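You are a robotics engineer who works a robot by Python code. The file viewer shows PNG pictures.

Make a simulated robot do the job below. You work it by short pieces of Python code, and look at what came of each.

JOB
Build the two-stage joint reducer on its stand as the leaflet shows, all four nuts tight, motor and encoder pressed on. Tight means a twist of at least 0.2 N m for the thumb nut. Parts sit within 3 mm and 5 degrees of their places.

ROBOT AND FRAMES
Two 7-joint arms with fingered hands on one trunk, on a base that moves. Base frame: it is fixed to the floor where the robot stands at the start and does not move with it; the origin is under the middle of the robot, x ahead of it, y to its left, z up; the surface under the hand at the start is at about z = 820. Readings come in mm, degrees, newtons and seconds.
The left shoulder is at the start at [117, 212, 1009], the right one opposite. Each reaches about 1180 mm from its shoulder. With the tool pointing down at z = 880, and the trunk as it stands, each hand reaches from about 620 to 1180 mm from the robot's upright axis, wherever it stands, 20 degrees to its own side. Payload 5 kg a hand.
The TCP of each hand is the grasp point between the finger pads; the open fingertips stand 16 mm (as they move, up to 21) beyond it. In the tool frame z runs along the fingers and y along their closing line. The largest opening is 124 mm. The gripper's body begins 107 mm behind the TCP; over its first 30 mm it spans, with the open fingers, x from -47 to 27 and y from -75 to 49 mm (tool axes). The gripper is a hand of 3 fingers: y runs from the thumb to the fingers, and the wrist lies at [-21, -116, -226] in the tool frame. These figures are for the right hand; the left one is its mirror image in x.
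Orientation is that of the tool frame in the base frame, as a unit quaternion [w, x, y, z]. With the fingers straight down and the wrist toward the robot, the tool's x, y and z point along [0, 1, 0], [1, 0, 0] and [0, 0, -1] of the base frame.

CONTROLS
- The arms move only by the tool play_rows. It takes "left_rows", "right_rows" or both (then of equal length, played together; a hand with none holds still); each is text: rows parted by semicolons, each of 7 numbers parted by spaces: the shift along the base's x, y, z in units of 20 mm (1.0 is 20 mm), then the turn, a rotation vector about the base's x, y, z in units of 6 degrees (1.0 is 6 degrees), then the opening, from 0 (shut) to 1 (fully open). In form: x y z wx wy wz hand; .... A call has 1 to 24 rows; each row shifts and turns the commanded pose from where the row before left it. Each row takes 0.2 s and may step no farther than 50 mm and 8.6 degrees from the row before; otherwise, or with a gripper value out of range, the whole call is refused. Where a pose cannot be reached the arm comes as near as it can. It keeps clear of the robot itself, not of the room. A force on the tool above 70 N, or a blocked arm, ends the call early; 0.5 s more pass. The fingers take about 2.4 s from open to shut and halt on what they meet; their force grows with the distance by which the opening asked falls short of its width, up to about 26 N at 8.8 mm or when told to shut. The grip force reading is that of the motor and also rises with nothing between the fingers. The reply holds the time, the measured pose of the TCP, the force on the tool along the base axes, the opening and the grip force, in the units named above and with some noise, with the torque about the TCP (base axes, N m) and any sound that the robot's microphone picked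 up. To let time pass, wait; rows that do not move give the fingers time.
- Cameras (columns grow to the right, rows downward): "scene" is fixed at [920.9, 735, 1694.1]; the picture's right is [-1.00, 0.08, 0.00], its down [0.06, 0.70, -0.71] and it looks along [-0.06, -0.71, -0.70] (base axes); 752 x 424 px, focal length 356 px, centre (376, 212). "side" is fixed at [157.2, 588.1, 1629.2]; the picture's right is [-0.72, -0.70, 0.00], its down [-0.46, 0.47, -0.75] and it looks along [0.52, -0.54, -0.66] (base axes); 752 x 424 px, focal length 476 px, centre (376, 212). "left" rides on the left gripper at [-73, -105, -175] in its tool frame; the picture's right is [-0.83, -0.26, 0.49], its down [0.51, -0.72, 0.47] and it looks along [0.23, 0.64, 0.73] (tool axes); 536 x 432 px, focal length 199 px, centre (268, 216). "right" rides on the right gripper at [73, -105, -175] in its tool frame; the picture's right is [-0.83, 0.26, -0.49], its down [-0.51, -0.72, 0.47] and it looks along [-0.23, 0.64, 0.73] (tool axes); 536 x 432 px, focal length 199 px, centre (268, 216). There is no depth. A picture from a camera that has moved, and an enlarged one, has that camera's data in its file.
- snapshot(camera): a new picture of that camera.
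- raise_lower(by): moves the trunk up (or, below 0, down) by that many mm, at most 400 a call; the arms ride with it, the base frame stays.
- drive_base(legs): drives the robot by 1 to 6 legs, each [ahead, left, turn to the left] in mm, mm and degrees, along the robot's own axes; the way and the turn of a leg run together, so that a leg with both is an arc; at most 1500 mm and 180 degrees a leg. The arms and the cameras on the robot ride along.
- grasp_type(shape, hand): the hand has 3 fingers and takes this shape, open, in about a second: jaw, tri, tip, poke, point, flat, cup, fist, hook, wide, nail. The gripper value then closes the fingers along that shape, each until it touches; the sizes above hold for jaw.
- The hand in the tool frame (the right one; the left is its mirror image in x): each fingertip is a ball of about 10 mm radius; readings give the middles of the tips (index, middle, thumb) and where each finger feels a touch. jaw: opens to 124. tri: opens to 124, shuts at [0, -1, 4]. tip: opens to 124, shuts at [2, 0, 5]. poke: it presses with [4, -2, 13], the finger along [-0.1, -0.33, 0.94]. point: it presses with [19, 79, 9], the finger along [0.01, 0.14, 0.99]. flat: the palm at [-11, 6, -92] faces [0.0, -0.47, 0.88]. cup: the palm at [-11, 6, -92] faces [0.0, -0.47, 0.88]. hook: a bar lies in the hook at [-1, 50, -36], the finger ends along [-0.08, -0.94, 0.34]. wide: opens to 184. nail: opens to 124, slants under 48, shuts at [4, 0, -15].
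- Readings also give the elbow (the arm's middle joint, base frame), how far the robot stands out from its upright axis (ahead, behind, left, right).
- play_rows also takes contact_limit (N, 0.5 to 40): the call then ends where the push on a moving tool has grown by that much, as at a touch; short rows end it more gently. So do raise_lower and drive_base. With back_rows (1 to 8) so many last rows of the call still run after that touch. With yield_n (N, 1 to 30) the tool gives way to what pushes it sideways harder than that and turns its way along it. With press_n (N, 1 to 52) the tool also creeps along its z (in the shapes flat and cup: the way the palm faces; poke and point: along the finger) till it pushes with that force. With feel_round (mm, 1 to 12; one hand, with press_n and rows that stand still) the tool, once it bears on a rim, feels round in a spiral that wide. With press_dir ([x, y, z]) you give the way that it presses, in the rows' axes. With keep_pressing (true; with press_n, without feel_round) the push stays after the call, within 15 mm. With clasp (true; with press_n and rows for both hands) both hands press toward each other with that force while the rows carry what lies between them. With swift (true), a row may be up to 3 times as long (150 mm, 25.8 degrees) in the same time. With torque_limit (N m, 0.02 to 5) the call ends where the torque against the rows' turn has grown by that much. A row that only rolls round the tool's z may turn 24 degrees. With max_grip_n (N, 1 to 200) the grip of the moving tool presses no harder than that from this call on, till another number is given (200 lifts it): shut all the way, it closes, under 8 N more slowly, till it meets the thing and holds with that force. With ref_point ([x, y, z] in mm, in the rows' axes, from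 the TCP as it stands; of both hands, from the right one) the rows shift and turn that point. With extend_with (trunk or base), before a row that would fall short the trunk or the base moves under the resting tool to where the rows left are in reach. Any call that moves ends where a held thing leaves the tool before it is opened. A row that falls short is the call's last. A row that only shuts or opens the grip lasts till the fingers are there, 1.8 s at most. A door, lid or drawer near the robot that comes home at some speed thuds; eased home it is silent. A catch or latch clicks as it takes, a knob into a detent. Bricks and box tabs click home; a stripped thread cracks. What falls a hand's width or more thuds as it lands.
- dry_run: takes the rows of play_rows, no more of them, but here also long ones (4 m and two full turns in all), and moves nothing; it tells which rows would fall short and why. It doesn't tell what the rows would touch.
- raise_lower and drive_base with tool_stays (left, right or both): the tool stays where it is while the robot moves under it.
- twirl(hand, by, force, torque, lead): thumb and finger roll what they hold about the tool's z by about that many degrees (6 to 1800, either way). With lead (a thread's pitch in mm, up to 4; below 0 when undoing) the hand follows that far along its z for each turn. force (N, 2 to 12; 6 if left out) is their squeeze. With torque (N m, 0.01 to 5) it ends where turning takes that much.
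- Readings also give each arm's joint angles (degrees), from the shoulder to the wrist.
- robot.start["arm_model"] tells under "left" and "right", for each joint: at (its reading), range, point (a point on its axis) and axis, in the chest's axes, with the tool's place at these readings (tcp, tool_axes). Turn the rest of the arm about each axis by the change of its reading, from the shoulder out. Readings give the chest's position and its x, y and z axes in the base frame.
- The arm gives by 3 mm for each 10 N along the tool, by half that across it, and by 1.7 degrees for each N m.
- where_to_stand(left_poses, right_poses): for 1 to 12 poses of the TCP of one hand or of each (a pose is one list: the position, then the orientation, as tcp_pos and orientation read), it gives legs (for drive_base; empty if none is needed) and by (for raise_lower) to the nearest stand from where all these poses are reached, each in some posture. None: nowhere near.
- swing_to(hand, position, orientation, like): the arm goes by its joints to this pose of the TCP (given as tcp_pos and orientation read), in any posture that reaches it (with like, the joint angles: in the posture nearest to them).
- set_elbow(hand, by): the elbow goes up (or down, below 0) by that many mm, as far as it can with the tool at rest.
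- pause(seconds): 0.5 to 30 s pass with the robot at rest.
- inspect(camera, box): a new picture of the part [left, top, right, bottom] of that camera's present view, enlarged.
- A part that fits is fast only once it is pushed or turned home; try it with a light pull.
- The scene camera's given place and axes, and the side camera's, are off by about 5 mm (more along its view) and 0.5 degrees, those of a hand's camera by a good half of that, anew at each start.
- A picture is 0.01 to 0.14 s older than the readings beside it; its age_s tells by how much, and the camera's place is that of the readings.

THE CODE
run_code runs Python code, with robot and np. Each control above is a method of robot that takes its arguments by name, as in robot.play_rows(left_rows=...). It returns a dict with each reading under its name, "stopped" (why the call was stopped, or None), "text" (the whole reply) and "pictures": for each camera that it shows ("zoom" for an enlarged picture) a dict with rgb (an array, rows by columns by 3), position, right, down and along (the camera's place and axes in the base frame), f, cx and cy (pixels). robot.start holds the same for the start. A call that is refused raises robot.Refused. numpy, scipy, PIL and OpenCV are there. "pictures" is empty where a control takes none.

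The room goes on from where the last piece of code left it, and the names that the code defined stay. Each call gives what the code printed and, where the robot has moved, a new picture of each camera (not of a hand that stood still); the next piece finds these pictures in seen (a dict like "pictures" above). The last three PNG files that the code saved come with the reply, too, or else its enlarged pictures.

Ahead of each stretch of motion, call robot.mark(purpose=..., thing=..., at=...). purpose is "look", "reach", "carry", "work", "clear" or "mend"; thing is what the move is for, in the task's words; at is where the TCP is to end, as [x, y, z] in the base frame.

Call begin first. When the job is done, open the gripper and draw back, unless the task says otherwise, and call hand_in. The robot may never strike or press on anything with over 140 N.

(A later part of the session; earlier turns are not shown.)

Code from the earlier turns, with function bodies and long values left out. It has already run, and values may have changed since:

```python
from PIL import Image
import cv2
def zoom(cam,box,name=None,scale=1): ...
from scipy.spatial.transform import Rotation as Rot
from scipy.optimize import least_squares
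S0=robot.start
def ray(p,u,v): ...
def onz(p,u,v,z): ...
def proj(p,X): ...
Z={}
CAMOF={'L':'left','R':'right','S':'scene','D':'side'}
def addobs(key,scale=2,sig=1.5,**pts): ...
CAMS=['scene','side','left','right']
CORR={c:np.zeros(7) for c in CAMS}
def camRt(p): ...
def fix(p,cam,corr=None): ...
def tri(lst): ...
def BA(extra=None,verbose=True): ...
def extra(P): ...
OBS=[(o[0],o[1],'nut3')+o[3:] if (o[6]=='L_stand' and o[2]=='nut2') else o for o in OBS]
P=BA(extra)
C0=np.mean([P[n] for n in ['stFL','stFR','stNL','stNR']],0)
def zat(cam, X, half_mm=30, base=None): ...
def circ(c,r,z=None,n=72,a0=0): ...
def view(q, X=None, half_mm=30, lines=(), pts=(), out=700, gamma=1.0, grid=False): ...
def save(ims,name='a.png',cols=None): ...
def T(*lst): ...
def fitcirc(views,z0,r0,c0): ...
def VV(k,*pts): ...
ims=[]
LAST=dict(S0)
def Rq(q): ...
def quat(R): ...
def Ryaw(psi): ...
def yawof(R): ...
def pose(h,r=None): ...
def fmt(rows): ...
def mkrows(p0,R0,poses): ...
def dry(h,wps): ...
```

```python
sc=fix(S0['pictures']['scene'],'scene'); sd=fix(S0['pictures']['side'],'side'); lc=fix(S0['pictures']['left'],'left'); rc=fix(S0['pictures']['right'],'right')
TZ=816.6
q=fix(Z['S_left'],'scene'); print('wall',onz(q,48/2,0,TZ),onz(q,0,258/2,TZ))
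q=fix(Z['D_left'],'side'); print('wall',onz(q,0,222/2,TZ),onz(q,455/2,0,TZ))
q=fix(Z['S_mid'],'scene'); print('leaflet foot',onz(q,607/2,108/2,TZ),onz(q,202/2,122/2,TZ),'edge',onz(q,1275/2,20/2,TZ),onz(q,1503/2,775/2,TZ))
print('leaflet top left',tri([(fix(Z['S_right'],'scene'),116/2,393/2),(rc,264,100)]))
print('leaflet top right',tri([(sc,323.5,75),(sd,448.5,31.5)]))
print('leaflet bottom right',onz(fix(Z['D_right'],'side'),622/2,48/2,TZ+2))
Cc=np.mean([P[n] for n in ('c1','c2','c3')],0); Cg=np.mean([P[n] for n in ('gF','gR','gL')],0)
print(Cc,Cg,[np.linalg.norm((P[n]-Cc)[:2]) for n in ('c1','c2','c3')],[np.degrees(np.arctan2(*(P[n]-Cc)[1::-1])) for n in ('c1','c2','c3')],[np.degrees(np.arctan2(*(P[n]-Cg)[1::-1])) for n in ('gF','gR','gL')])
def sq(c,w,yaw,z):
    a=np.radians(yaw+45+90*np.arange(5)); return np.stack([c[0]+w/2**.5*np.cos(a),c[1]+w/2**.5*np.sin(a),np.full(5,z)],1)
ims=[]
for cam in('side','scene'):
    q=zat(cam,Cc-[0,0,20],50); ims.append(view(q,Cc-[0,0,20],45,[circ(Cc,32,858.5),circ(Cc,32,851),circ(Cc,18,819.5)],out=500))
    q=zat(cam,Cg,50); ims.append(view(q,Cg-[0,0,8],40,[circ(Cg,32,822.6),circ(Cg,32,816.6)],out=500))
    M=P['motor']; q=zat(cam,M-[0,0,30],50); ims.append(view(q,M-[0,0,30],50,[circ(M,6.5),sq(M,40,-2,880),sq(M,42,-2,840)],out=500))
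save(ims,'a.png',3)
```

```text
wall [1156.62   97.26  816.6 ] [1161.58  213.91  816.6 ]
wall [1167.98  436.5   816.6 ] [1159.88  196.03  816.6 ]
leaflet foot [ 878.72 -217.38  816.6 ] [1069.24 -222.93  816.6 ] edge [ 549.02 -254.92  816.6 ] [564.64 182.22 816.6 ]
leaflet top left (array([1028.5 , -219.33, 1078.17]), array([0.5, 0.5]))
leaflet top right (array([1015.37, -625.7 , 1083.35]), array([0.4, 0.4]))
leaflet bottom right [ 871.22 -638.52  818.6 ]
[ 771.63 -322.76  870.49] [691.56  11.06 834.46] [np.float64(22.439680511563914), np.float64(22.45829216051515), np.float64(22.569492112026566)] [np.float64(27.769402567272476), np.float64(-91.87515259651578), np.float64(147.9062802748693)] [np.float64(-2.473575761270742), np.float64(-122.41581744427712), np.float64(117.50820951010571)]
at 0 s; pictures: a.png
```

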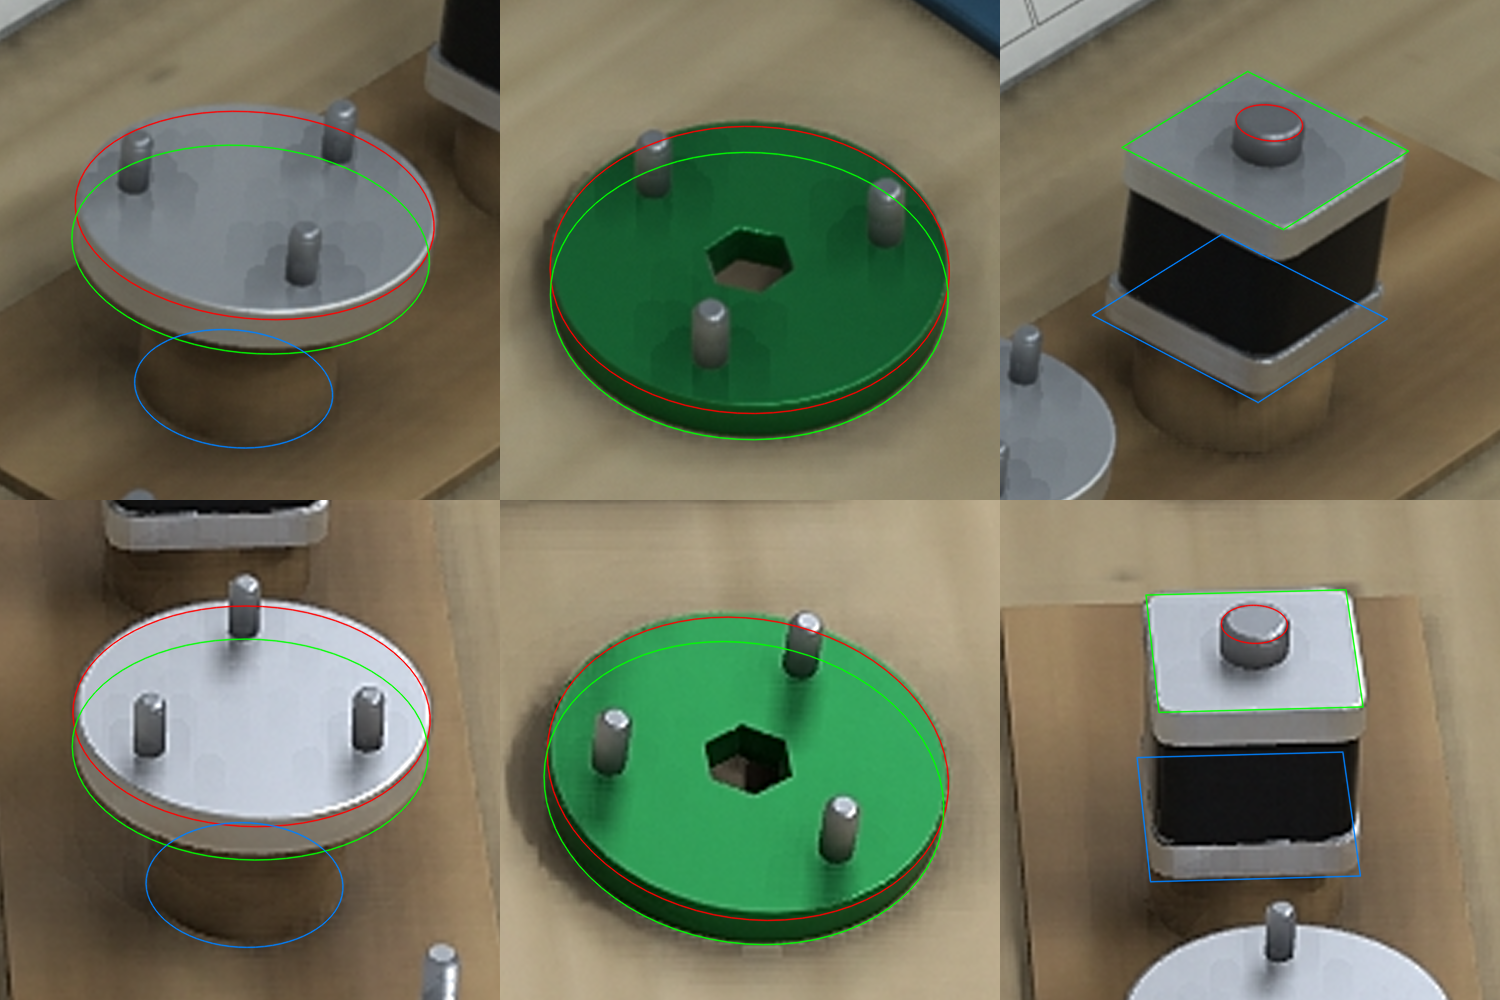

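```python
from scipy.spatial.transform import Slerp
GRIP={'left':1.0,'right':1.0}
LOG=[]
def show(r,hs=('left','right'),full=False):
    if full: print(r['text']); return
    s='t=%.1f stopped=%s'%(r['time_s'],r['stopped'])
    for h in hs:
        if h+'_tcp_pos' not in r: continue
        p,R=pose(h,r); z=R.as_matrix()[:,2]
        s+='\n %s pos %s yaw %.1f tilt(%.1f,%.1f) F %s T %s w %.1f gf %.1f'%(h,p,yawof(R),np.degrees(z[0]),np.degrees(z[1]),r[h+'_ft_force'],r[h+'_ft_torque'],r[h+'_grip_width'],r[h+'_finger_force'])
    known=('stopped','text','time_s','pictures','trunk travel left (down, up)','robot x, y, heading','stands out','chest position','chest axes')
    std=('tcp_pos','orientation','ft_force','ft_torque','grip_width','finger_force','shape','fingertips','joint angles','elbow')
    for k,v in r.items():
        if k in known or any(k==h+'_'+x for h in('left','right') for x in std): continue
        s+='\n  %s: %s'%(k,v)
    for ln in r['text'].split('\n'):
        if not any(ln.startswith(str(k)+':') for k in r) and ln.strip(): s+='\n  > '+ln
    print(s)
def upd(r):
    for k,v in r.items():
        if k!='pictures': LAST[k]=v
    LOG.append({k:v for k,v in r.items() if k!='pictures'}); return r
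def plan(p0,R0,g0,wps,vmax=42,acc=16,rad=40,wmax=8.0,vend=None,n=None):
    # wps: (pos,R or yaw or None,opening or None); rounded corners, eased speed
    Ps=[np.array(p0,float)];Rs=[R0];Gs=[g0]
    for w in wps:
        Ps.append(np.array(w[0],float))
        R=w[1] if len(w)>1 else None
        Rs.append(Rs[-1] if R is None else (R if isinstance(R,Rot) else Ryaw(R)))
        Gs.append(Gs[-1] if len(w)<3 or w[2] is None else w[2])
    m=len(Ps)-1; ts=[];pts=[]
    L=[max(np.linalg.norm(Ps[i+1]-Ps[i]),1e-6) for i in range(m)]
    cut=[0]+[min(rad,L[i-1]*(.5 if i>1 else .8),L[i]*(.5 if i<m-1 else .8)) for i in range(1,m)]+[0]
    for i in range(m):
        a=cut[i]/L[i]; b=1-cut[i+1]/L[i]
        for s in np.linspace(a,b,30): ts.append(i+s); pts.append(Ps[i]+(Ps[i+1]-Ps[i])*s)
        if i<m-1:
            A=pts[-1];B=Ps[i+1];a2=cut[i+1]/L[i+1];Cq=B+(Ps[i+2]-B)*a2
            for s in np.linspace(0,1,22)[1:-1]: ts.append(i+b+s*(1-b+a2)); pts.append((1-s)**2*A+2*s*(1-s)*B+s*s*Cq)
    ts=np.clip(np.array(ts),0,m);pts=np.array(pts)
    sl=Slerp(np.arange(m+1),Rot.concatenate(Rs)); RR=sl(ts)
    ang=np.degrees((RR[1:]*RR[:-1].inv()).magnitude())
    ds=np.maximum(np.linalg.norm(np.diff(pts,axis=0),axis=1),ang*vmax/wmax)+1e-9
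    S=np.r_[0,np.cumsum(ds)]; tot=S[-1]
    def prof(N): 
        k=np.arange(N); return np.minimum(vmax,np.minimum(acc*(k+1),(vend or acc*0.6)+acc*(N-1-k)))
    N=1
    while prof(N).sum()<tot: N+=1
    if n: N=max(N,n)
    st=np.cumsum(prof(N))/prof(N).sum()*tot
    out=[]
    for s in st:
        t=np.interp(s,S,ts); out.append((np.array([np.interp(s,S,pts[:,j]) for j in range(3)]),sl([t])[0],float(np.interp(t,np.arange(m+1),Gs))))
    return out
def play(rows,quiet=False,**kw):
    # rows: dict hand->list
    N=max(len(v) for v in rows.values())
    for h,v in rows.items():
        while len(v)<N: v.append([0,0,0,0,0,0,v[-1][6]])
    for i in range(0,N,24):
        r=upd(robot.play_rows(**{h+'_rows':fmt(v[i:i+24]) for h,v in rows.items()},**kw))
        for h,v in rows.items(): GRIP[h]=v[i:i+24][-1][6]
        if r['stopped']: break
    if not quiet: show(r,list(rows))
    return r
def rowsfor(h,wps,delay=0,**k):
    p0,R0=pose(h); return [[0,0,0,0,0,0,GRIP[h]] for _ in range(delay)]+mkrows(p0,R0,plan(p0,R0,GRIP[h],wps,**k))
def go(h,wps,kw={},**k): return play({h:rowsfor(h,wps,**k)},**kw)
def mark(p,t,at): robot.mark(purpose=p,thing=t,at=[float(round(x,1)) for x in at])
def tips(h):
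    p,R=pose(h); return p+R.apply(np.array(LAST[h+'_fingertips']))
rows=rowsfor('left',[([1000,350,985],0,0.5),([1072,383,885],0,0.42)],rad=80)
print(len(rows),np.array(rows))
mark('reach','bearing',[1094,383,833])
r=play({'left':rows})
print(r['text'])
```

```text
14 [[ 0.62  0.42 -0.27  0.    0.    0.    0.98]
 [ 1.24  0.84 -0.54  0.    0.    0.    0.94]
 [ 1.62  1.1  -0.71  0.    0.    0.    0.88]
 [ 1.62  1.1  -0.71  0.    0.    0.    0.83]
 [ 1.62  1.1  -0.71  0.    0.    0.    0.77]
 [ 1.62  1.1  -0.71  0.    0.    0.    0.71]
 [ 1.62  1.1  -0.71  0.    0.    0.    0.66]
 [ 1.62  1.1  -0.71  0.    0.    0.    0.6 ]
 [ 1.59  1.04 -0.86  0.    0.    0.    0.5 ]
 [ 1.5   0.9  -1.13  0.    0.    0.    0.48]
 [ 1.36  0.74 -1.39  0.    0.    0.    0.46]
 [ 1.2   0.57 -1.57  0.    0.    0.    0.44]
 [ 0.72  0.33 -1.    0.    0.    0.    0.43]
 [ 0.27  0.12 -0.37  0.    0.    0.    0.42]]
t=3.3 stopped=None
 left pos [1071.7  383.   882.8] yaw 0.0 tilt(0.0,0.0) F [-1.2, -0.1, -0.5] T [-0.03, 0.02, 0.03] w 52.3 gf 0.1
  left joints allow a turn about the tool's z of: [40.0, -80.0]
time_s: 3.3
left_tcp_pos: [1071.7, 383.0, 882.8]
left_orientation: [0.0, 0.707, 0.707, 0.0]
left_ft_force: [-1.2, -0.1, -0.5]
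left_ft_torque: [-0.03, 0.02, 0.03]
left_grip_width: 52.3
left_finger_force: 0.1
left_shape: jaw
left_fingertips: [[-9.1, 35.6, 5.1], [14.4, 36.2, 4.9], [0.3, -37.3, 4.3]]
left_joint angles: [127.6, 35.0, -66.7, 49.4, 66.3, -68.9, 12.2]
left_elbow: [532.4, 460.6, 1001.8]
right_tcp_pos: [542.3, -338.6, 1159.8]
right_orientation: [0.001, 0.707, 0.707, 0.001]
right_ft_force: [-0.8, 0.2, 0.0]
right_ft_torque: [-0.01, -0.02, -0.02]
right_grip_width: 123.7
right_finger_force: 0.0
right_shape: jaw
right_fingertips: [[8.5, 70.4, 4.7], [-15.9, 72.6, 5.4], [-0.1, -71.0, 2.5]]
right_joint angles: [49.9, 116.4, 30.9, 122.0, 110.5, -78.8, 42.9]
right_elbow: [108.1, -631.3, 1241.2]
left joints allow a turn about the tool's z of: [40.0, -80.0]
trunk travel left (down, up): [-200.0, 363.0]
robot x, y, heading: [-0.1, 1.8, -0.1]
stands out: [1152.0, 304.0, 547.0, 728.0]
chest position: [102.5, -0.4, 1021.0]
chest axes: [[0.7652, 0.0, -0.6438], [-0.0001, 1.0, 0.0], [0.6438, 0.0, 0.7652]]
at 3 s; pictures: scene, left, side
```

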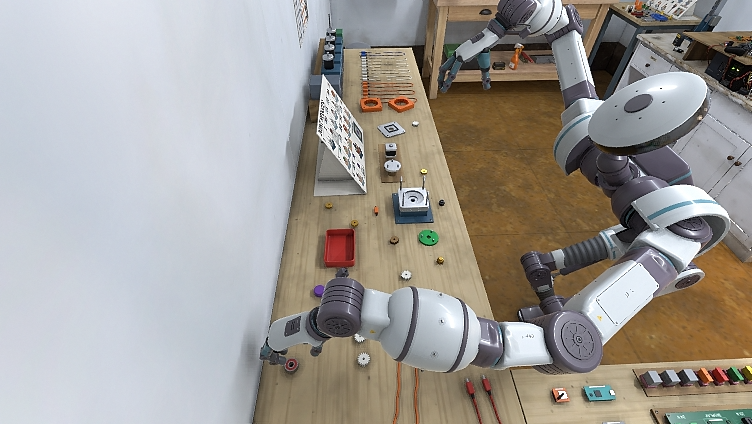

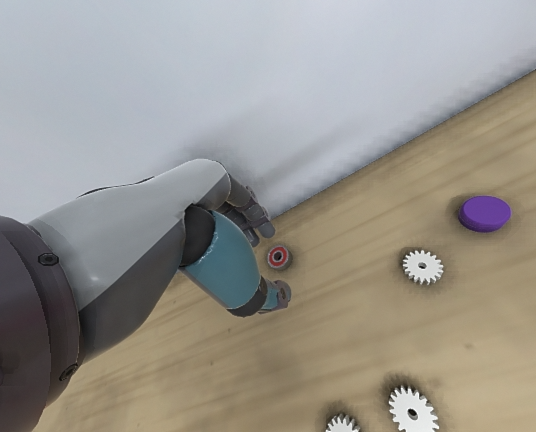

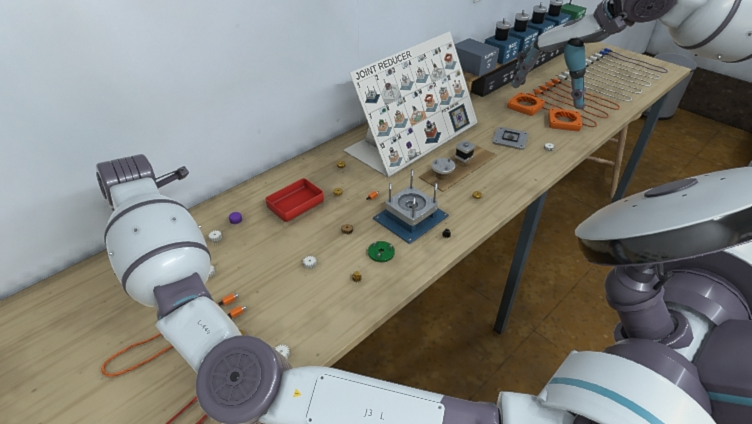

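```python
Z['L2_a']=zoom('left',[225,170,345,330],'a.png',2)
Z['L2_b']=zoom('left',[310,185,536,432],'b.png',2)
tp=tips('left'); print(tp)
q=zat('scene',tp[1]+[0,0,30],90)
def ball(q,X,r=10):
    d=X-q['position']; d/=np.linalg.norm(d); a=np.cross(d,[0,0,1.]);a/=np.linalg.norm(a);b=np.cross(d,a); t=np.linspace(0,2*np.pi,49)
    return X+r*(np.outer(np.cos(t),a)+np.outer(np.sin(t),b))
wall=[np.array([[x,400,820],[x,400,960]]) for x in (1130,1140,1152)]
save([view(q,tp[1]+[-30,0,20],80,[ball(q,t) for t in tp]+wall,out=900)],'c.png')
```

```text
[[1107.3  373.9  877.7]
 [1107.9  397.4  877.9]
 [1034.4  383.3  878.5]]
at 3 s; pictures: a.png, b.png, c.png
```

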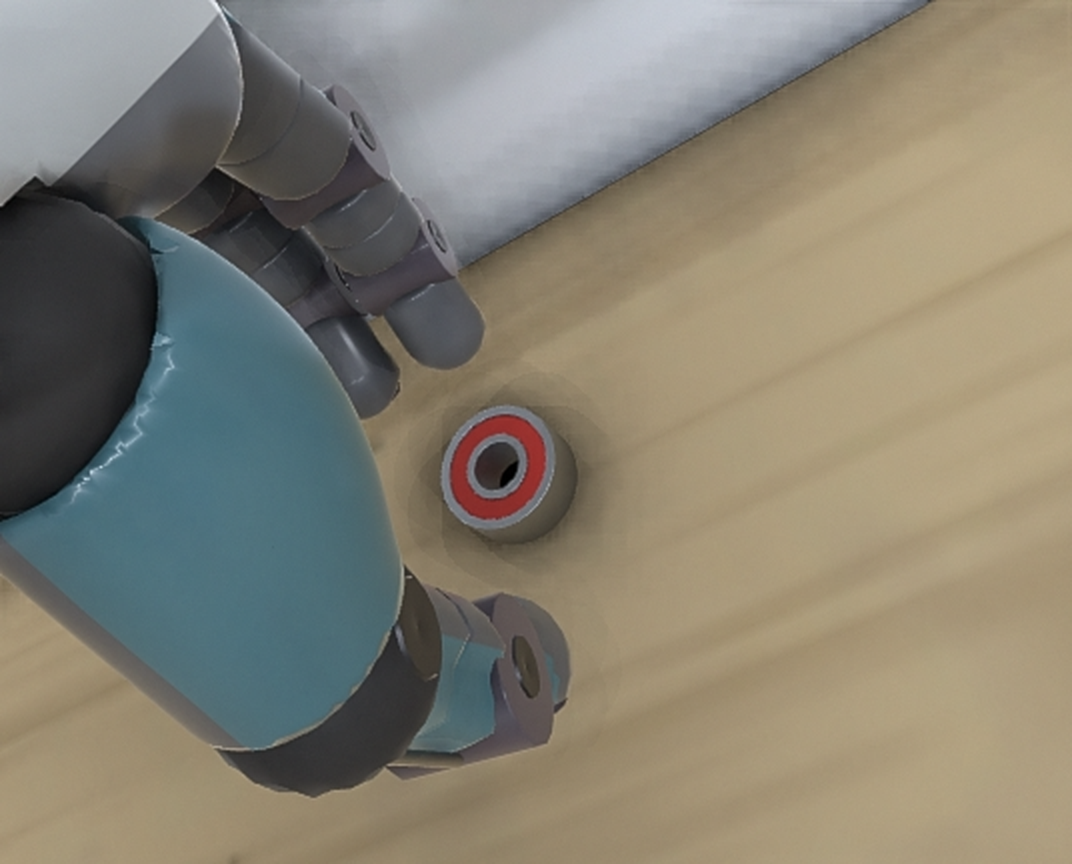

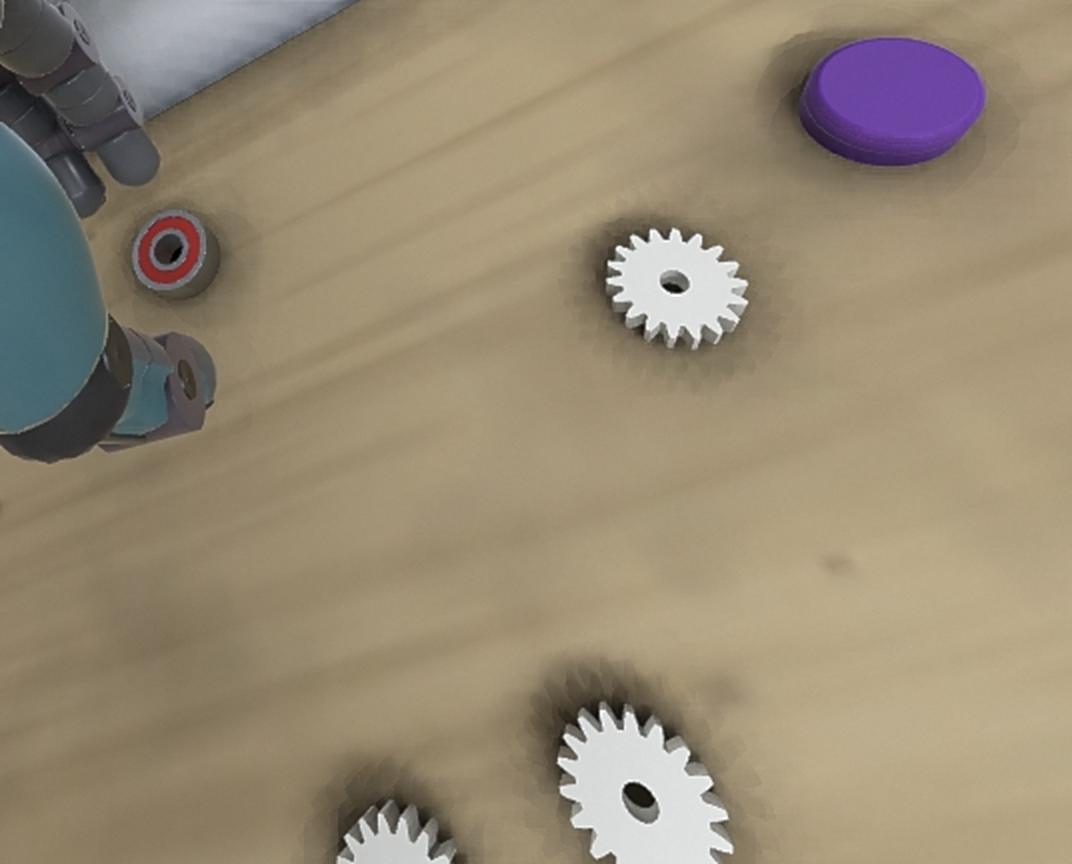

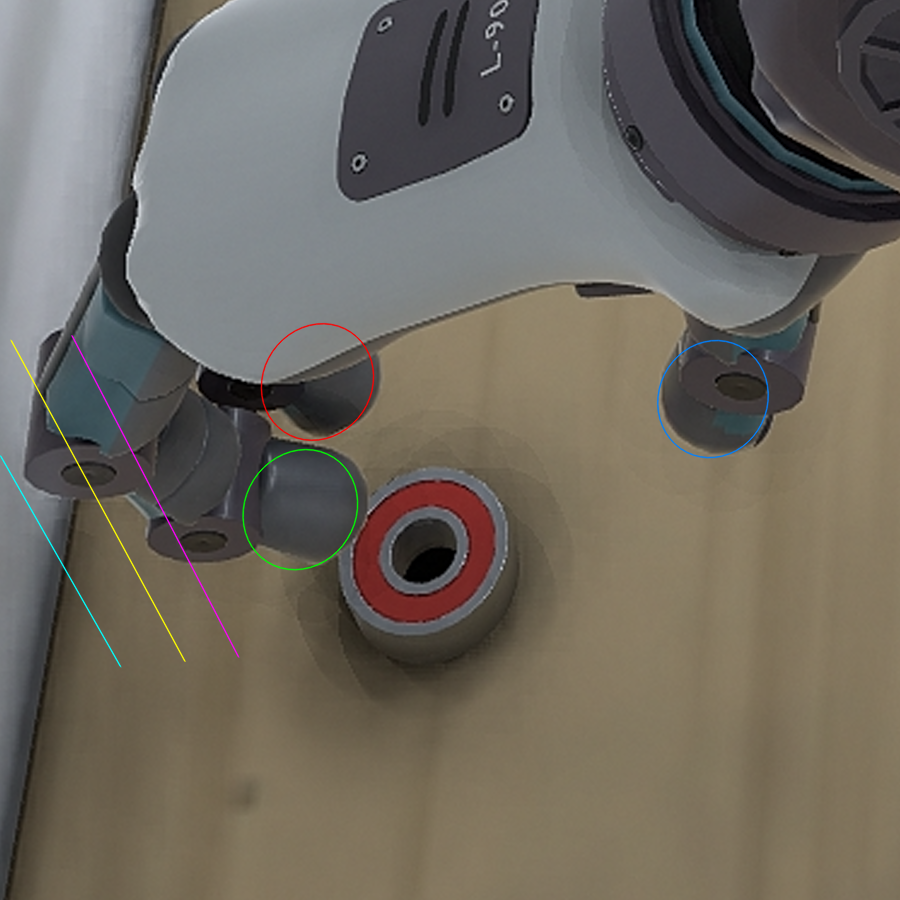

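```python
addobs('L2_a',bearing=(497,467),sig=2)
addobs('L2_b',bearing=(169,250),pA=(675,282),pB=(640,802),sig=2)
P=BA(extra)
for n in ['stFL','stFR','stNL','stNR','bearing','pA','pD','pF','nut1','hFL','hNL','enc']: print(n,P[n])
C0=np.mean([P[n] for n in ['stFL','stFR','stNL','stNR']],0); print(C0)
print(onz(fix(Z['L2_b'],'left'),901/2,87/2,P['enc'][2]+1))
q=fix(Z['L2_a'],'left'); print('wall',onz(q,930/2,0,TZ),onz(q,460/2,272/2,TZ))
print(dry('left',[([1085,386,860],55),([1094,386,832],60)]))
k=fix(Z['L2_a'],'left'); q=zat('scene',tp[1]+[0,0,30],90)
save([view(k,tp[0]+[-30,0,0],60,[ball(k,t) for t in tp],out=700),view(q,tp[1]+[-30,0,20],70,[ball(q,t) for t in tp],out=700)],'c.png')
```

```text
rms px 0.26905066392752913 rms mm 0.2018555844327538
scene [ 2.38  7.77 -3.43] [-0.4  -0.1  -0.11] -7.595486931775354e-07
side [ 0.99 -0.83  4.53] [-0.07  0.17 -0.14] 2.3038416520645575e-07
left [ 1.87 -0.12  1.38] [-0.17 -0.16  0.13] -2.6011582873419986e-06
right [ 0.66 -1.65 -3.84] [ 0.26 -0.19  0.25] -1.1230525173676315e-06
stFL [763.81 -93.33 926.76]
stFR [ 761.02 -170.85  926.78]
stNL [686.07 -90.78 926.75]
stNR [ 683.6  -168.31  926.78]
bearing [1094.44  388.03  830.64]
pA [1014.25  256.43  828.3 ]
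pD [641.72 341.81 828.29]
pF [ 628.93 -664.2   828.29]
nut1 [731.22 377.7  829.56]
hFL [ 818.92 -274.01  819.12]
hNL [ 729.18 -270.94  819.52]
enc [1033.43  185.16  830.64]
[ 723.62 -130.82  926.77]
[1033.6   184.53  831.64]
wall [1162.62  235.73  816.6 ] [1166.14  384.21  816.6 ]
every row is in reach
left fingertips at the last pose, as now bent (base frame): [[1119.0, 414.0, 830.0], [1099.0, 425.0, 830.0], [1076.0, 354.0, 831.0]]
at 3 s; pictures: scene, side, c.png
```

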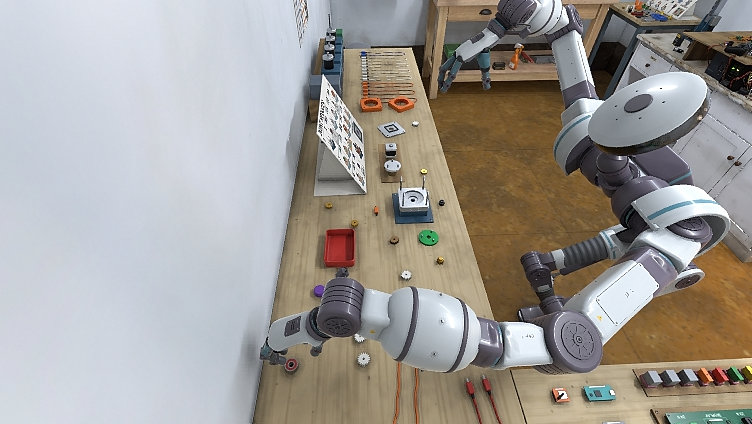

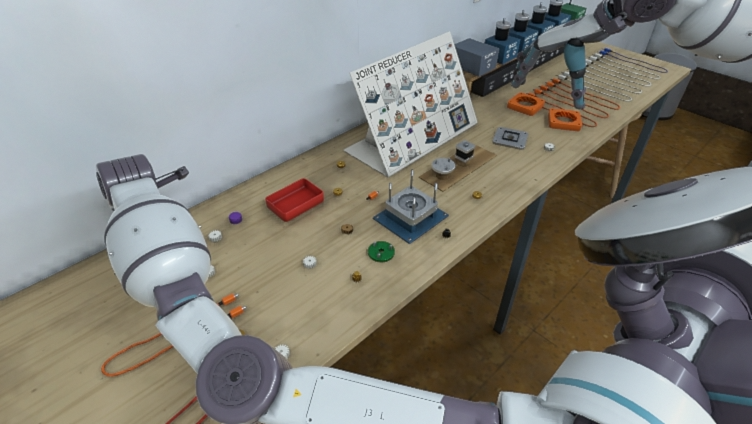

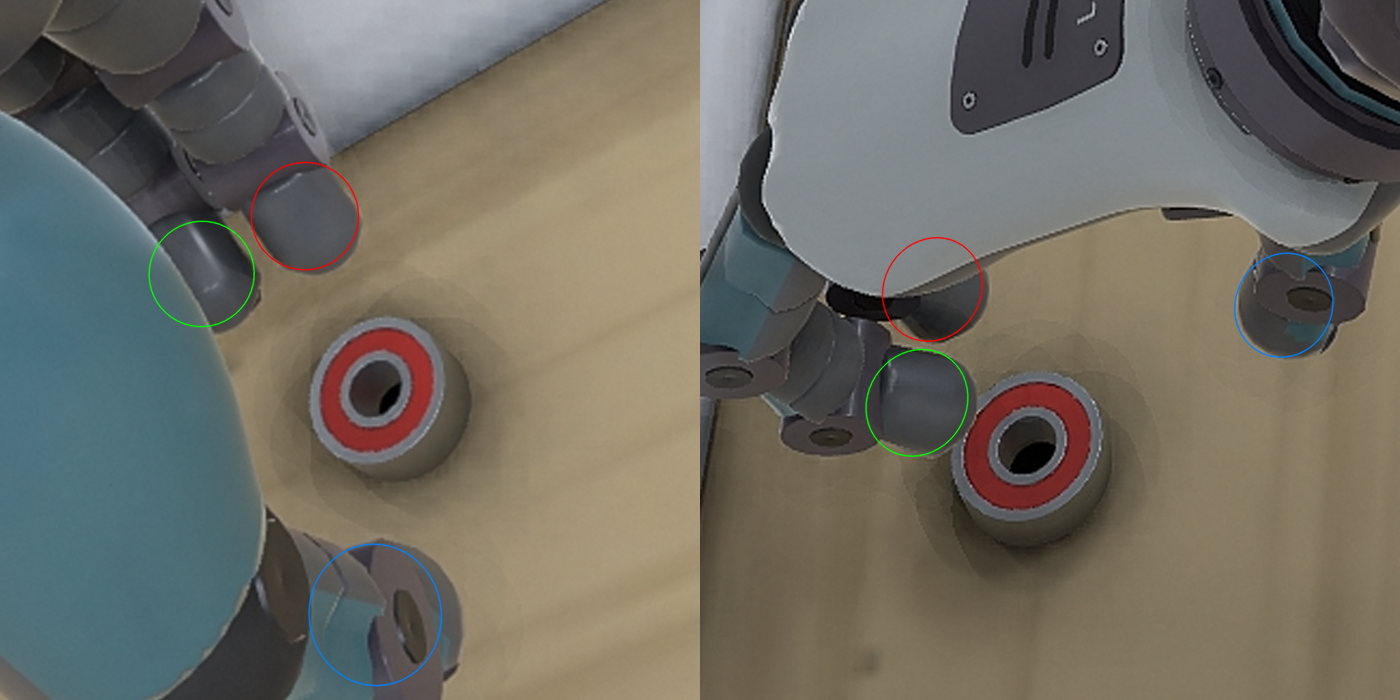

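```python
def tcp_for(X,yaw,off,z):
    # TCP such that the world point X lies at tool (x,y)=off
    d=Ryaw(yaw).apply([off[0],off[1],0]); return np.array([X[0]-d[0],X[1]-d[1],z])
t=tcp_for(P['bearing'],60,(2.5,0.5),834.0); print(t)
rows=rowsfor('left',[([1076,384,872],30,0.40),([t[0],t[1],856],60,0.37),(t,60,0.37)],rad=8,vmax=30,acc=8,vend=3)
print(np.array(rows))
r=play({'left':rows}); print(tips('left'))
def handzoom(h,X,half=40): return zat(h,X,half)
B=P['bearing']; tp=tips('left')
a=zat('left',B,45); b=zat('scene',B,45)
save([view(k,B,45,[ball(k,t_) for t_ in tp]+[circ(B,16)],out=700) for k in (a,b)],'c.png')
```

```text
[1096.35  386.34  834.  ]
[[ 0.01  0.   -0.04  0.    0.    0.34  0.42]
 [ 0.03  0.01 -0.07  0.    0.    0.68  0.42]
 [ 0.05  0.01 -0.13  0.    0.    1.02  0.41]
 [ 0.09  0.02 -0.18  0.    0.    1.28  0.41]
 [ 0.12  0.02 -0.16  0.    0.    1.28  0.4 ]
 [ 0.14  0.02 -0.14  0.    0.    1.28  0.39]
 [ 0.2   0.02 -0.17  0.    0.    1.28  0.39]
 [ 0.26  0.03 -0.2   0.    0.    1.28  0.38]
 [ 0.18  0.02 -0.19  0.    0.    1.15  0.37]
 [ 0.14  0.02 -0.5   0.    0.    0.43  0.37]
 [ 0.    0.   -0.53  0.    0.    0.    0.37]
 [ 0.    0.   -0.14  0.    0.    0.    0.37]]
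t=6.2 stopped=None
 left pos [1097.4  387.2  835.9] yaw 59.7 tilt(0.1,0.1) F [0.2, -0.2, 0.2] T [0.01, 0.02, 0.0] w 47.3 gf 0.1
  left joints allow a turn about the tool's z of: [80.0, 0.0]
[[1121.52  410.65  830.79]
 [1101.73  424.17  831.66]
 [1080.1   358.75  833.22]]
at 6 s; pictures: scene, left, side, c.png
```

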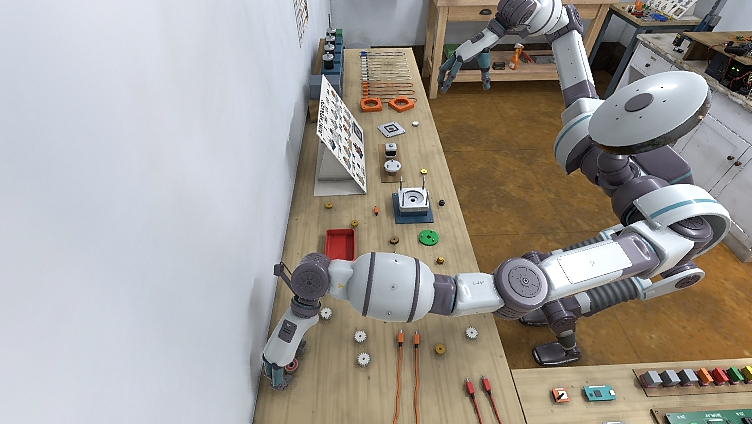

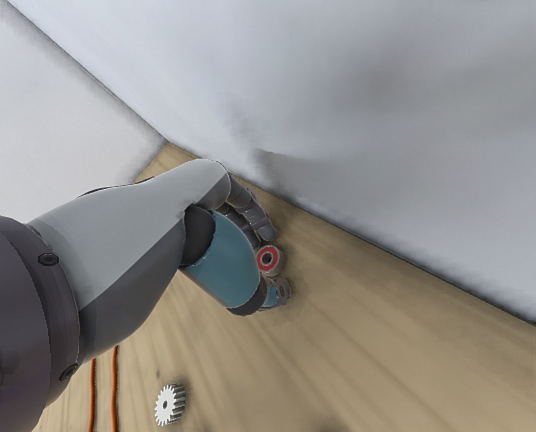

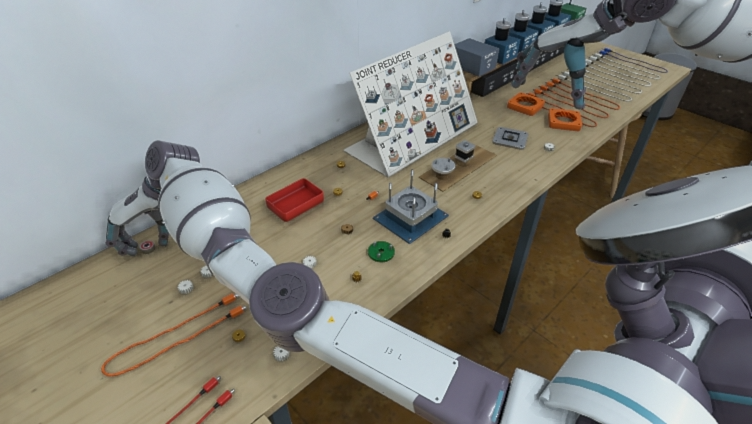

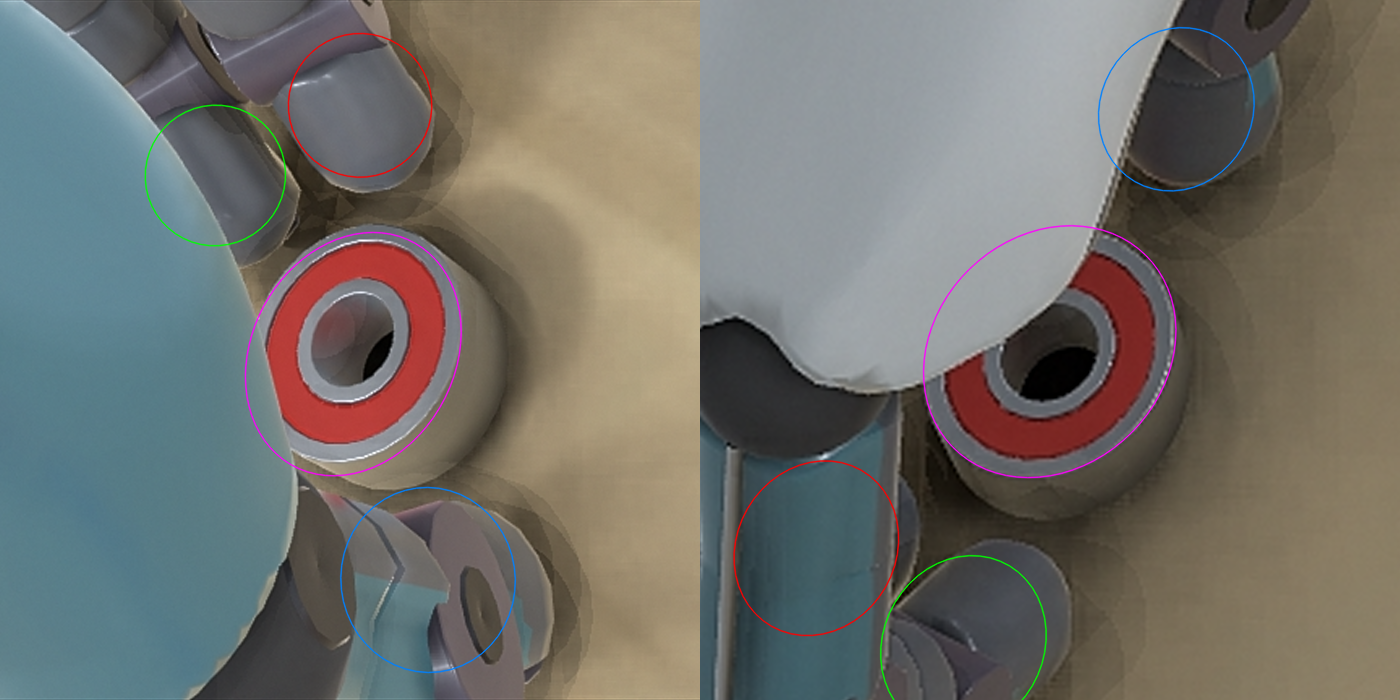

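```python
print(LAST['left_fingertips'])
c=zat('side',B,55)
save([view(c,B+[0,10,10],55,[ball(c,t_) for t_ in tp]+[circ(B,16)],out=900),view(c,B+[0,10,10],55,out=900)],'c.png')
s=robot.snapshot(camera='left'); print({k:v for k,v in s.items() if k!='pictures'}); print(s['pictures']['left']['position'])
p,R=pose('left'); print(p+R.apply([-73,-105,-175]))
for i in range(4): print(zoom('left',[200,200,300,300])['position'])
```

```text
[[-9.0, 32.4, 5.2], [14.9, 34.1, 4.3], [0.6, -33.3, 2.6]]
{'stopped': None, 'text': 'taken', 'taken': ''}
[1106.5  259.5 1011.6]
[1107.09  259.47 1010.74]
[1106.5  259.5 1011.6]
[1106.5  259.5 1011.6]
[1106.5  259.5 1011.6]
[1106.5  259.5 1011.6]
at 6 s; pictures: c.png
```

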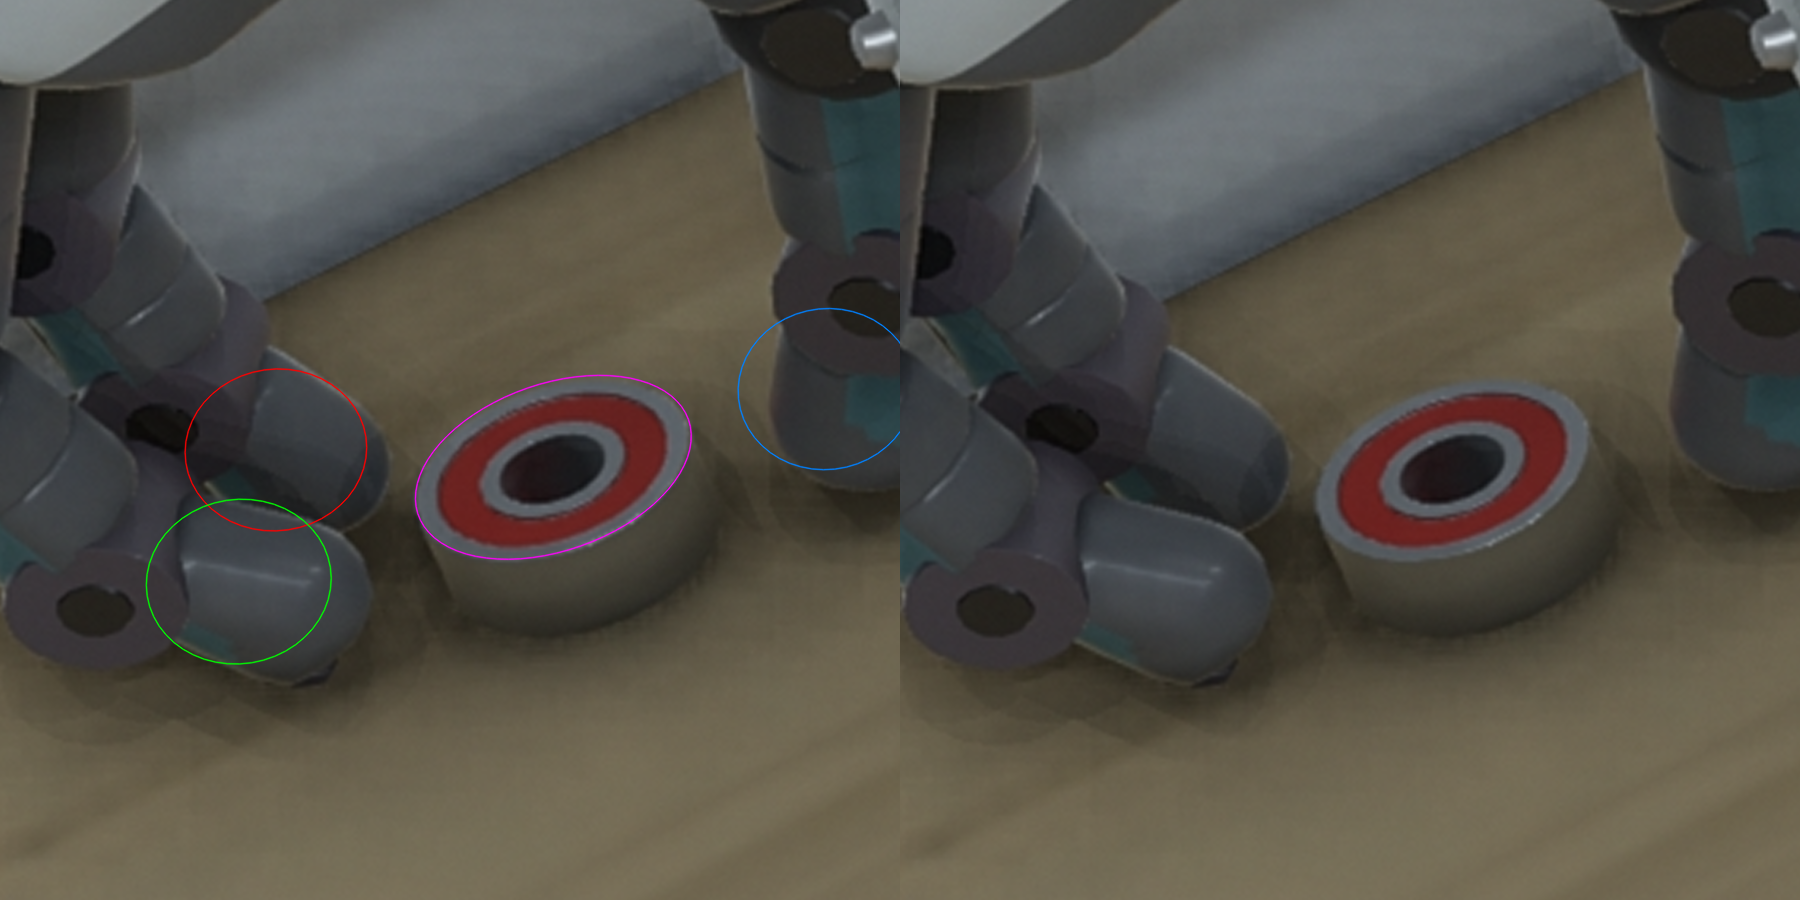

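```python
Z['L3_a']=zoom('left',[225,220,315,292],'a.png',2)
Z['L3_b']=zoom('left',[125,360,215,432],'b.png',2)
for k in ('L3_a','L3_b'): print(proj(fix(Z[k],'left'),[P['bearing'],P['pC'],P['pB']])*2)
```

```text
[[ 494.38  475.5 ]
 [-713.47 2226.1 ]
 [-403.28 3026.22]]
[[ 1685.38 -1188.9 ]
 [  477.53   561.7 ]
 [  787.72  1361.82]]
at 6 s; pictures: a.png, b.png
```

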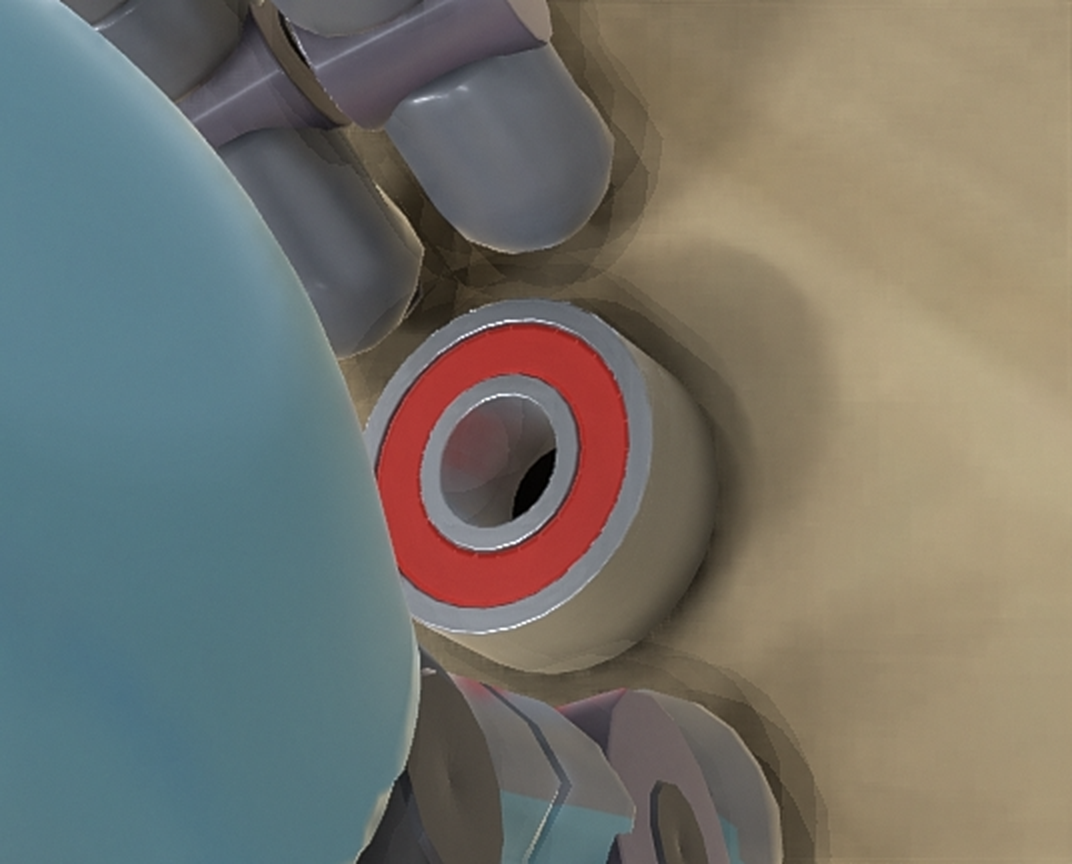

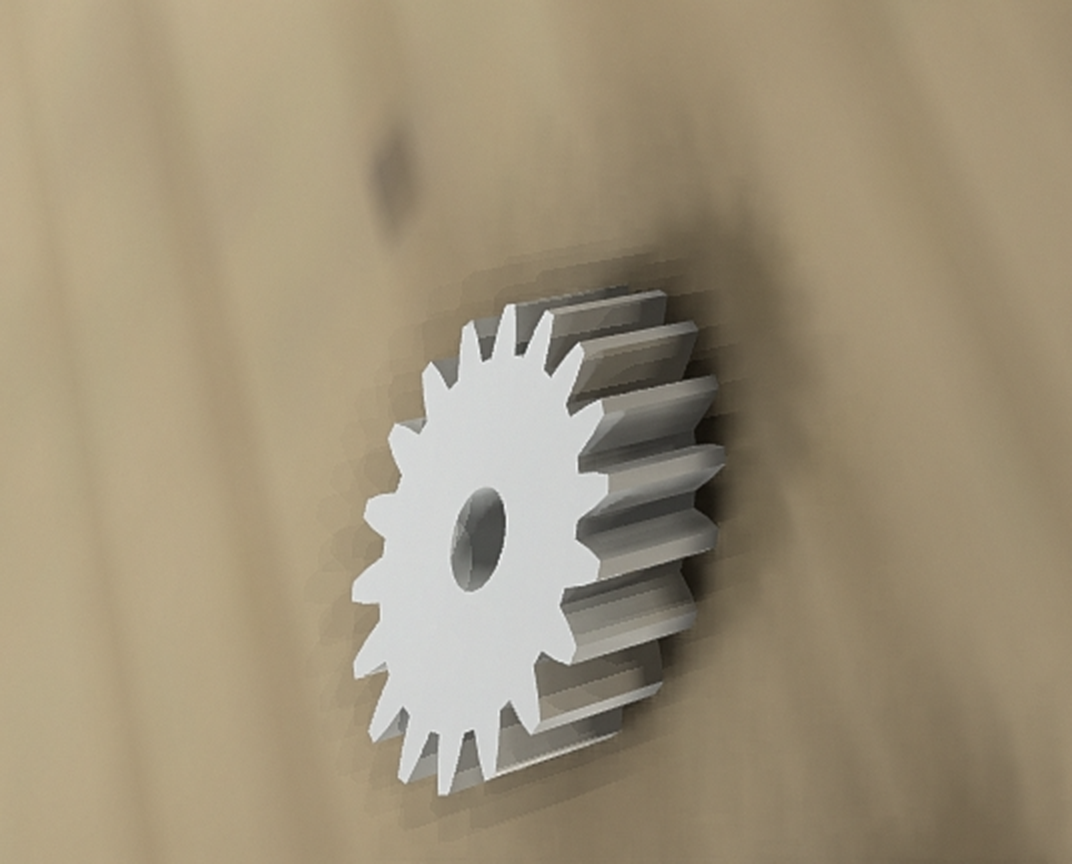

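```python
addobs('L3_a',bearing=(499,461),sig=2)
addobs('L3_b',pC=(478,539),sig=3)
def BA(extra=None,verbose=True,spos=0.3,sang=0.06):
    names=sorted({o[2] for o in OBS}); idx={n:i for i,n in enumerate(names)}
    X0=np.array([P[n] if n in P else tri([(fix(o[1],o[0]),o[3],o[4]) for o in OBS if o[2]==n])[0] for n in names])
    keys=[(o[0],)+tuple(np.round(o[1]['position'],1)) for o in OBS]
    uk=sorted({k for k in keys if k[0] in('left','right')}); ki=np.array([uk.index(k)+1 if k in uk else 0 for k in keys]); nk=len(uk)
    x0=np.concatenate([np.concatenate([CORR[c] for c in CAMS]),X0.ravel(),np.zeros(6*nk)]); npt=len(names)
    Rs=np.array([camRt(o[1])[0] for o in OBS]); ts=np.array([camRt(o[1])[1] for o in OBS])
    ci=np.array([CAMS.index(o[0]) for o in OBS]); pi=np.array([idx[o[2]] for o in OBS])
    fs=np.array([o[1]['f'] for o in OBS]); cc=np.array([[o[1]['cx'],o[1]['cy']] for o in OBS]); uv=np.array([[o[3],o[4]] for o in OBS]); sg=np.array([o[5] for o in OBS])
    pri=np.array([[4,4,7,.007,.007,.007,1e-4]]*2+[[2,2,3,.004,.004,.004,1e-4]]*2)
    pk=np.array([spos]*3+[np.radians(sang)]*3)
    def res(x,raw=False):
        C=x[:28].reshape(4,7); X=x[28:28+3*npt].reshape(-1,3); K=np.vstack([np.zeros(6),x[28+3*npt:].reshape(-1,6)])
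        Y=np.einsum('nji,nj->ni',Rs,X[pi]-ts)-C[ci,:3]-K[ki,:3]
        Rc=Rot.from_rotvec(C[ci,3:6]+K[ki,3:]).as_matrix()
        Y=np.einsum('nji,nj->ni',Rc,Y)
        e=cc+(fs*(1+C[ci,6]))[:,None]*Y[:,:2]/Y[:,2:]-uv
        if raw: return e,Y[:,2]/fs,K
        r=[(e/sg[:,None]).ravel(),(C/pri).ravel(),(K[1:]/pk).ravel()]
        if extra: r.append(extra({n:X[i] for n,i in idx.items()}))
        return np.concatenate(r)
    s=least_squares(res,x0,loss='soft_l1',f_scale=2.0,x_scale='jac')
    for i,c in enumerate(CAMS): CORR[c]=s.x[7*i:7*i+7]
    e,mm,K=res(s.x,True)
    Pn={n:s.x[28+3*i:31+3*i] for n,i in idx.items()}
    if verbose:
        print('rms px %.2f mm %.2f'%(np.sqrt((e**2).mean()),np.sqrt(((e*mm[:,None])**2).mean())))
        for c in CAMS: print(c,CORR[c][:3],np.degrees(CORR[c][3:6]))
        for k,v in zip(uk,K[1:]): print('  pose',k[0],np.array(k[1:]),v[:3],np.degrees(v[3:]))
        for o,ee,m in zip(OBS,e,mm):
            if np.linalg.norm(ee)/o[5]>3.5: print('outlier',o[6],o[2],ee,ee*m)
    return Pn
P=BA(extra)
def report():
    global C0,TZ
    C0=np.mean([P[n] for n in ['stFL','stFR','stNL','stNR']],0); TZ=P['pA'][2]-11.6
    print('C0',C0,'TZ',TZ,'pitch',np.linalg.norm(P['stFL']-P['stNL']),np.linalg.norm(P['stFL']-P['stFR']))
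report(); B=P['bearing']; print(B)
save([view(fix(k['raw'],k['cam']),B,45,[ball(k,t_) for t_ in tp]+[circ(B,16)],out=600) for k in (a,b,c)],'c.png')
```

```text
rms px 0.27 mm 0.20
scene [ 2.5   8.43 -4.49] [-0.4  -0.1  -0.11]
side [ 0.19 -0.51  3.68] [-0.08  0.18 -0.15]
left [0.79 0.67 1.51] [-0.15 -0.14  0.09]
right [-0.03 -2.29 -4.25] [ 0.23 -0.19  0.23]
  pose left [ 602.    80.  1286.6] [-0.05 -0.03 -0.06] [-0.01 -0.02  0.02]
  pose left [ 966.   309.9 1060.2] [ 0.06 -0.01  0.08] [ 0.01  0.01 -0.  ]
  pose left [1106.5  259.5 1011.6] [ 0.01  0.06 -0.  ] [-0.01 -0.   -0.01]
  pose right [ 437.4 -264.7 1334.2] [-0.   -0.04 -0.03] [ 0.01 -0.01  0.01]
C0 [ 723.58 -129.73  926.91] TZ 816.8431972183787 pitch 77.7890346264458 77.59793510117788
[1094.52  389.12  830.41]
at 6 s; pictures: c.png
```

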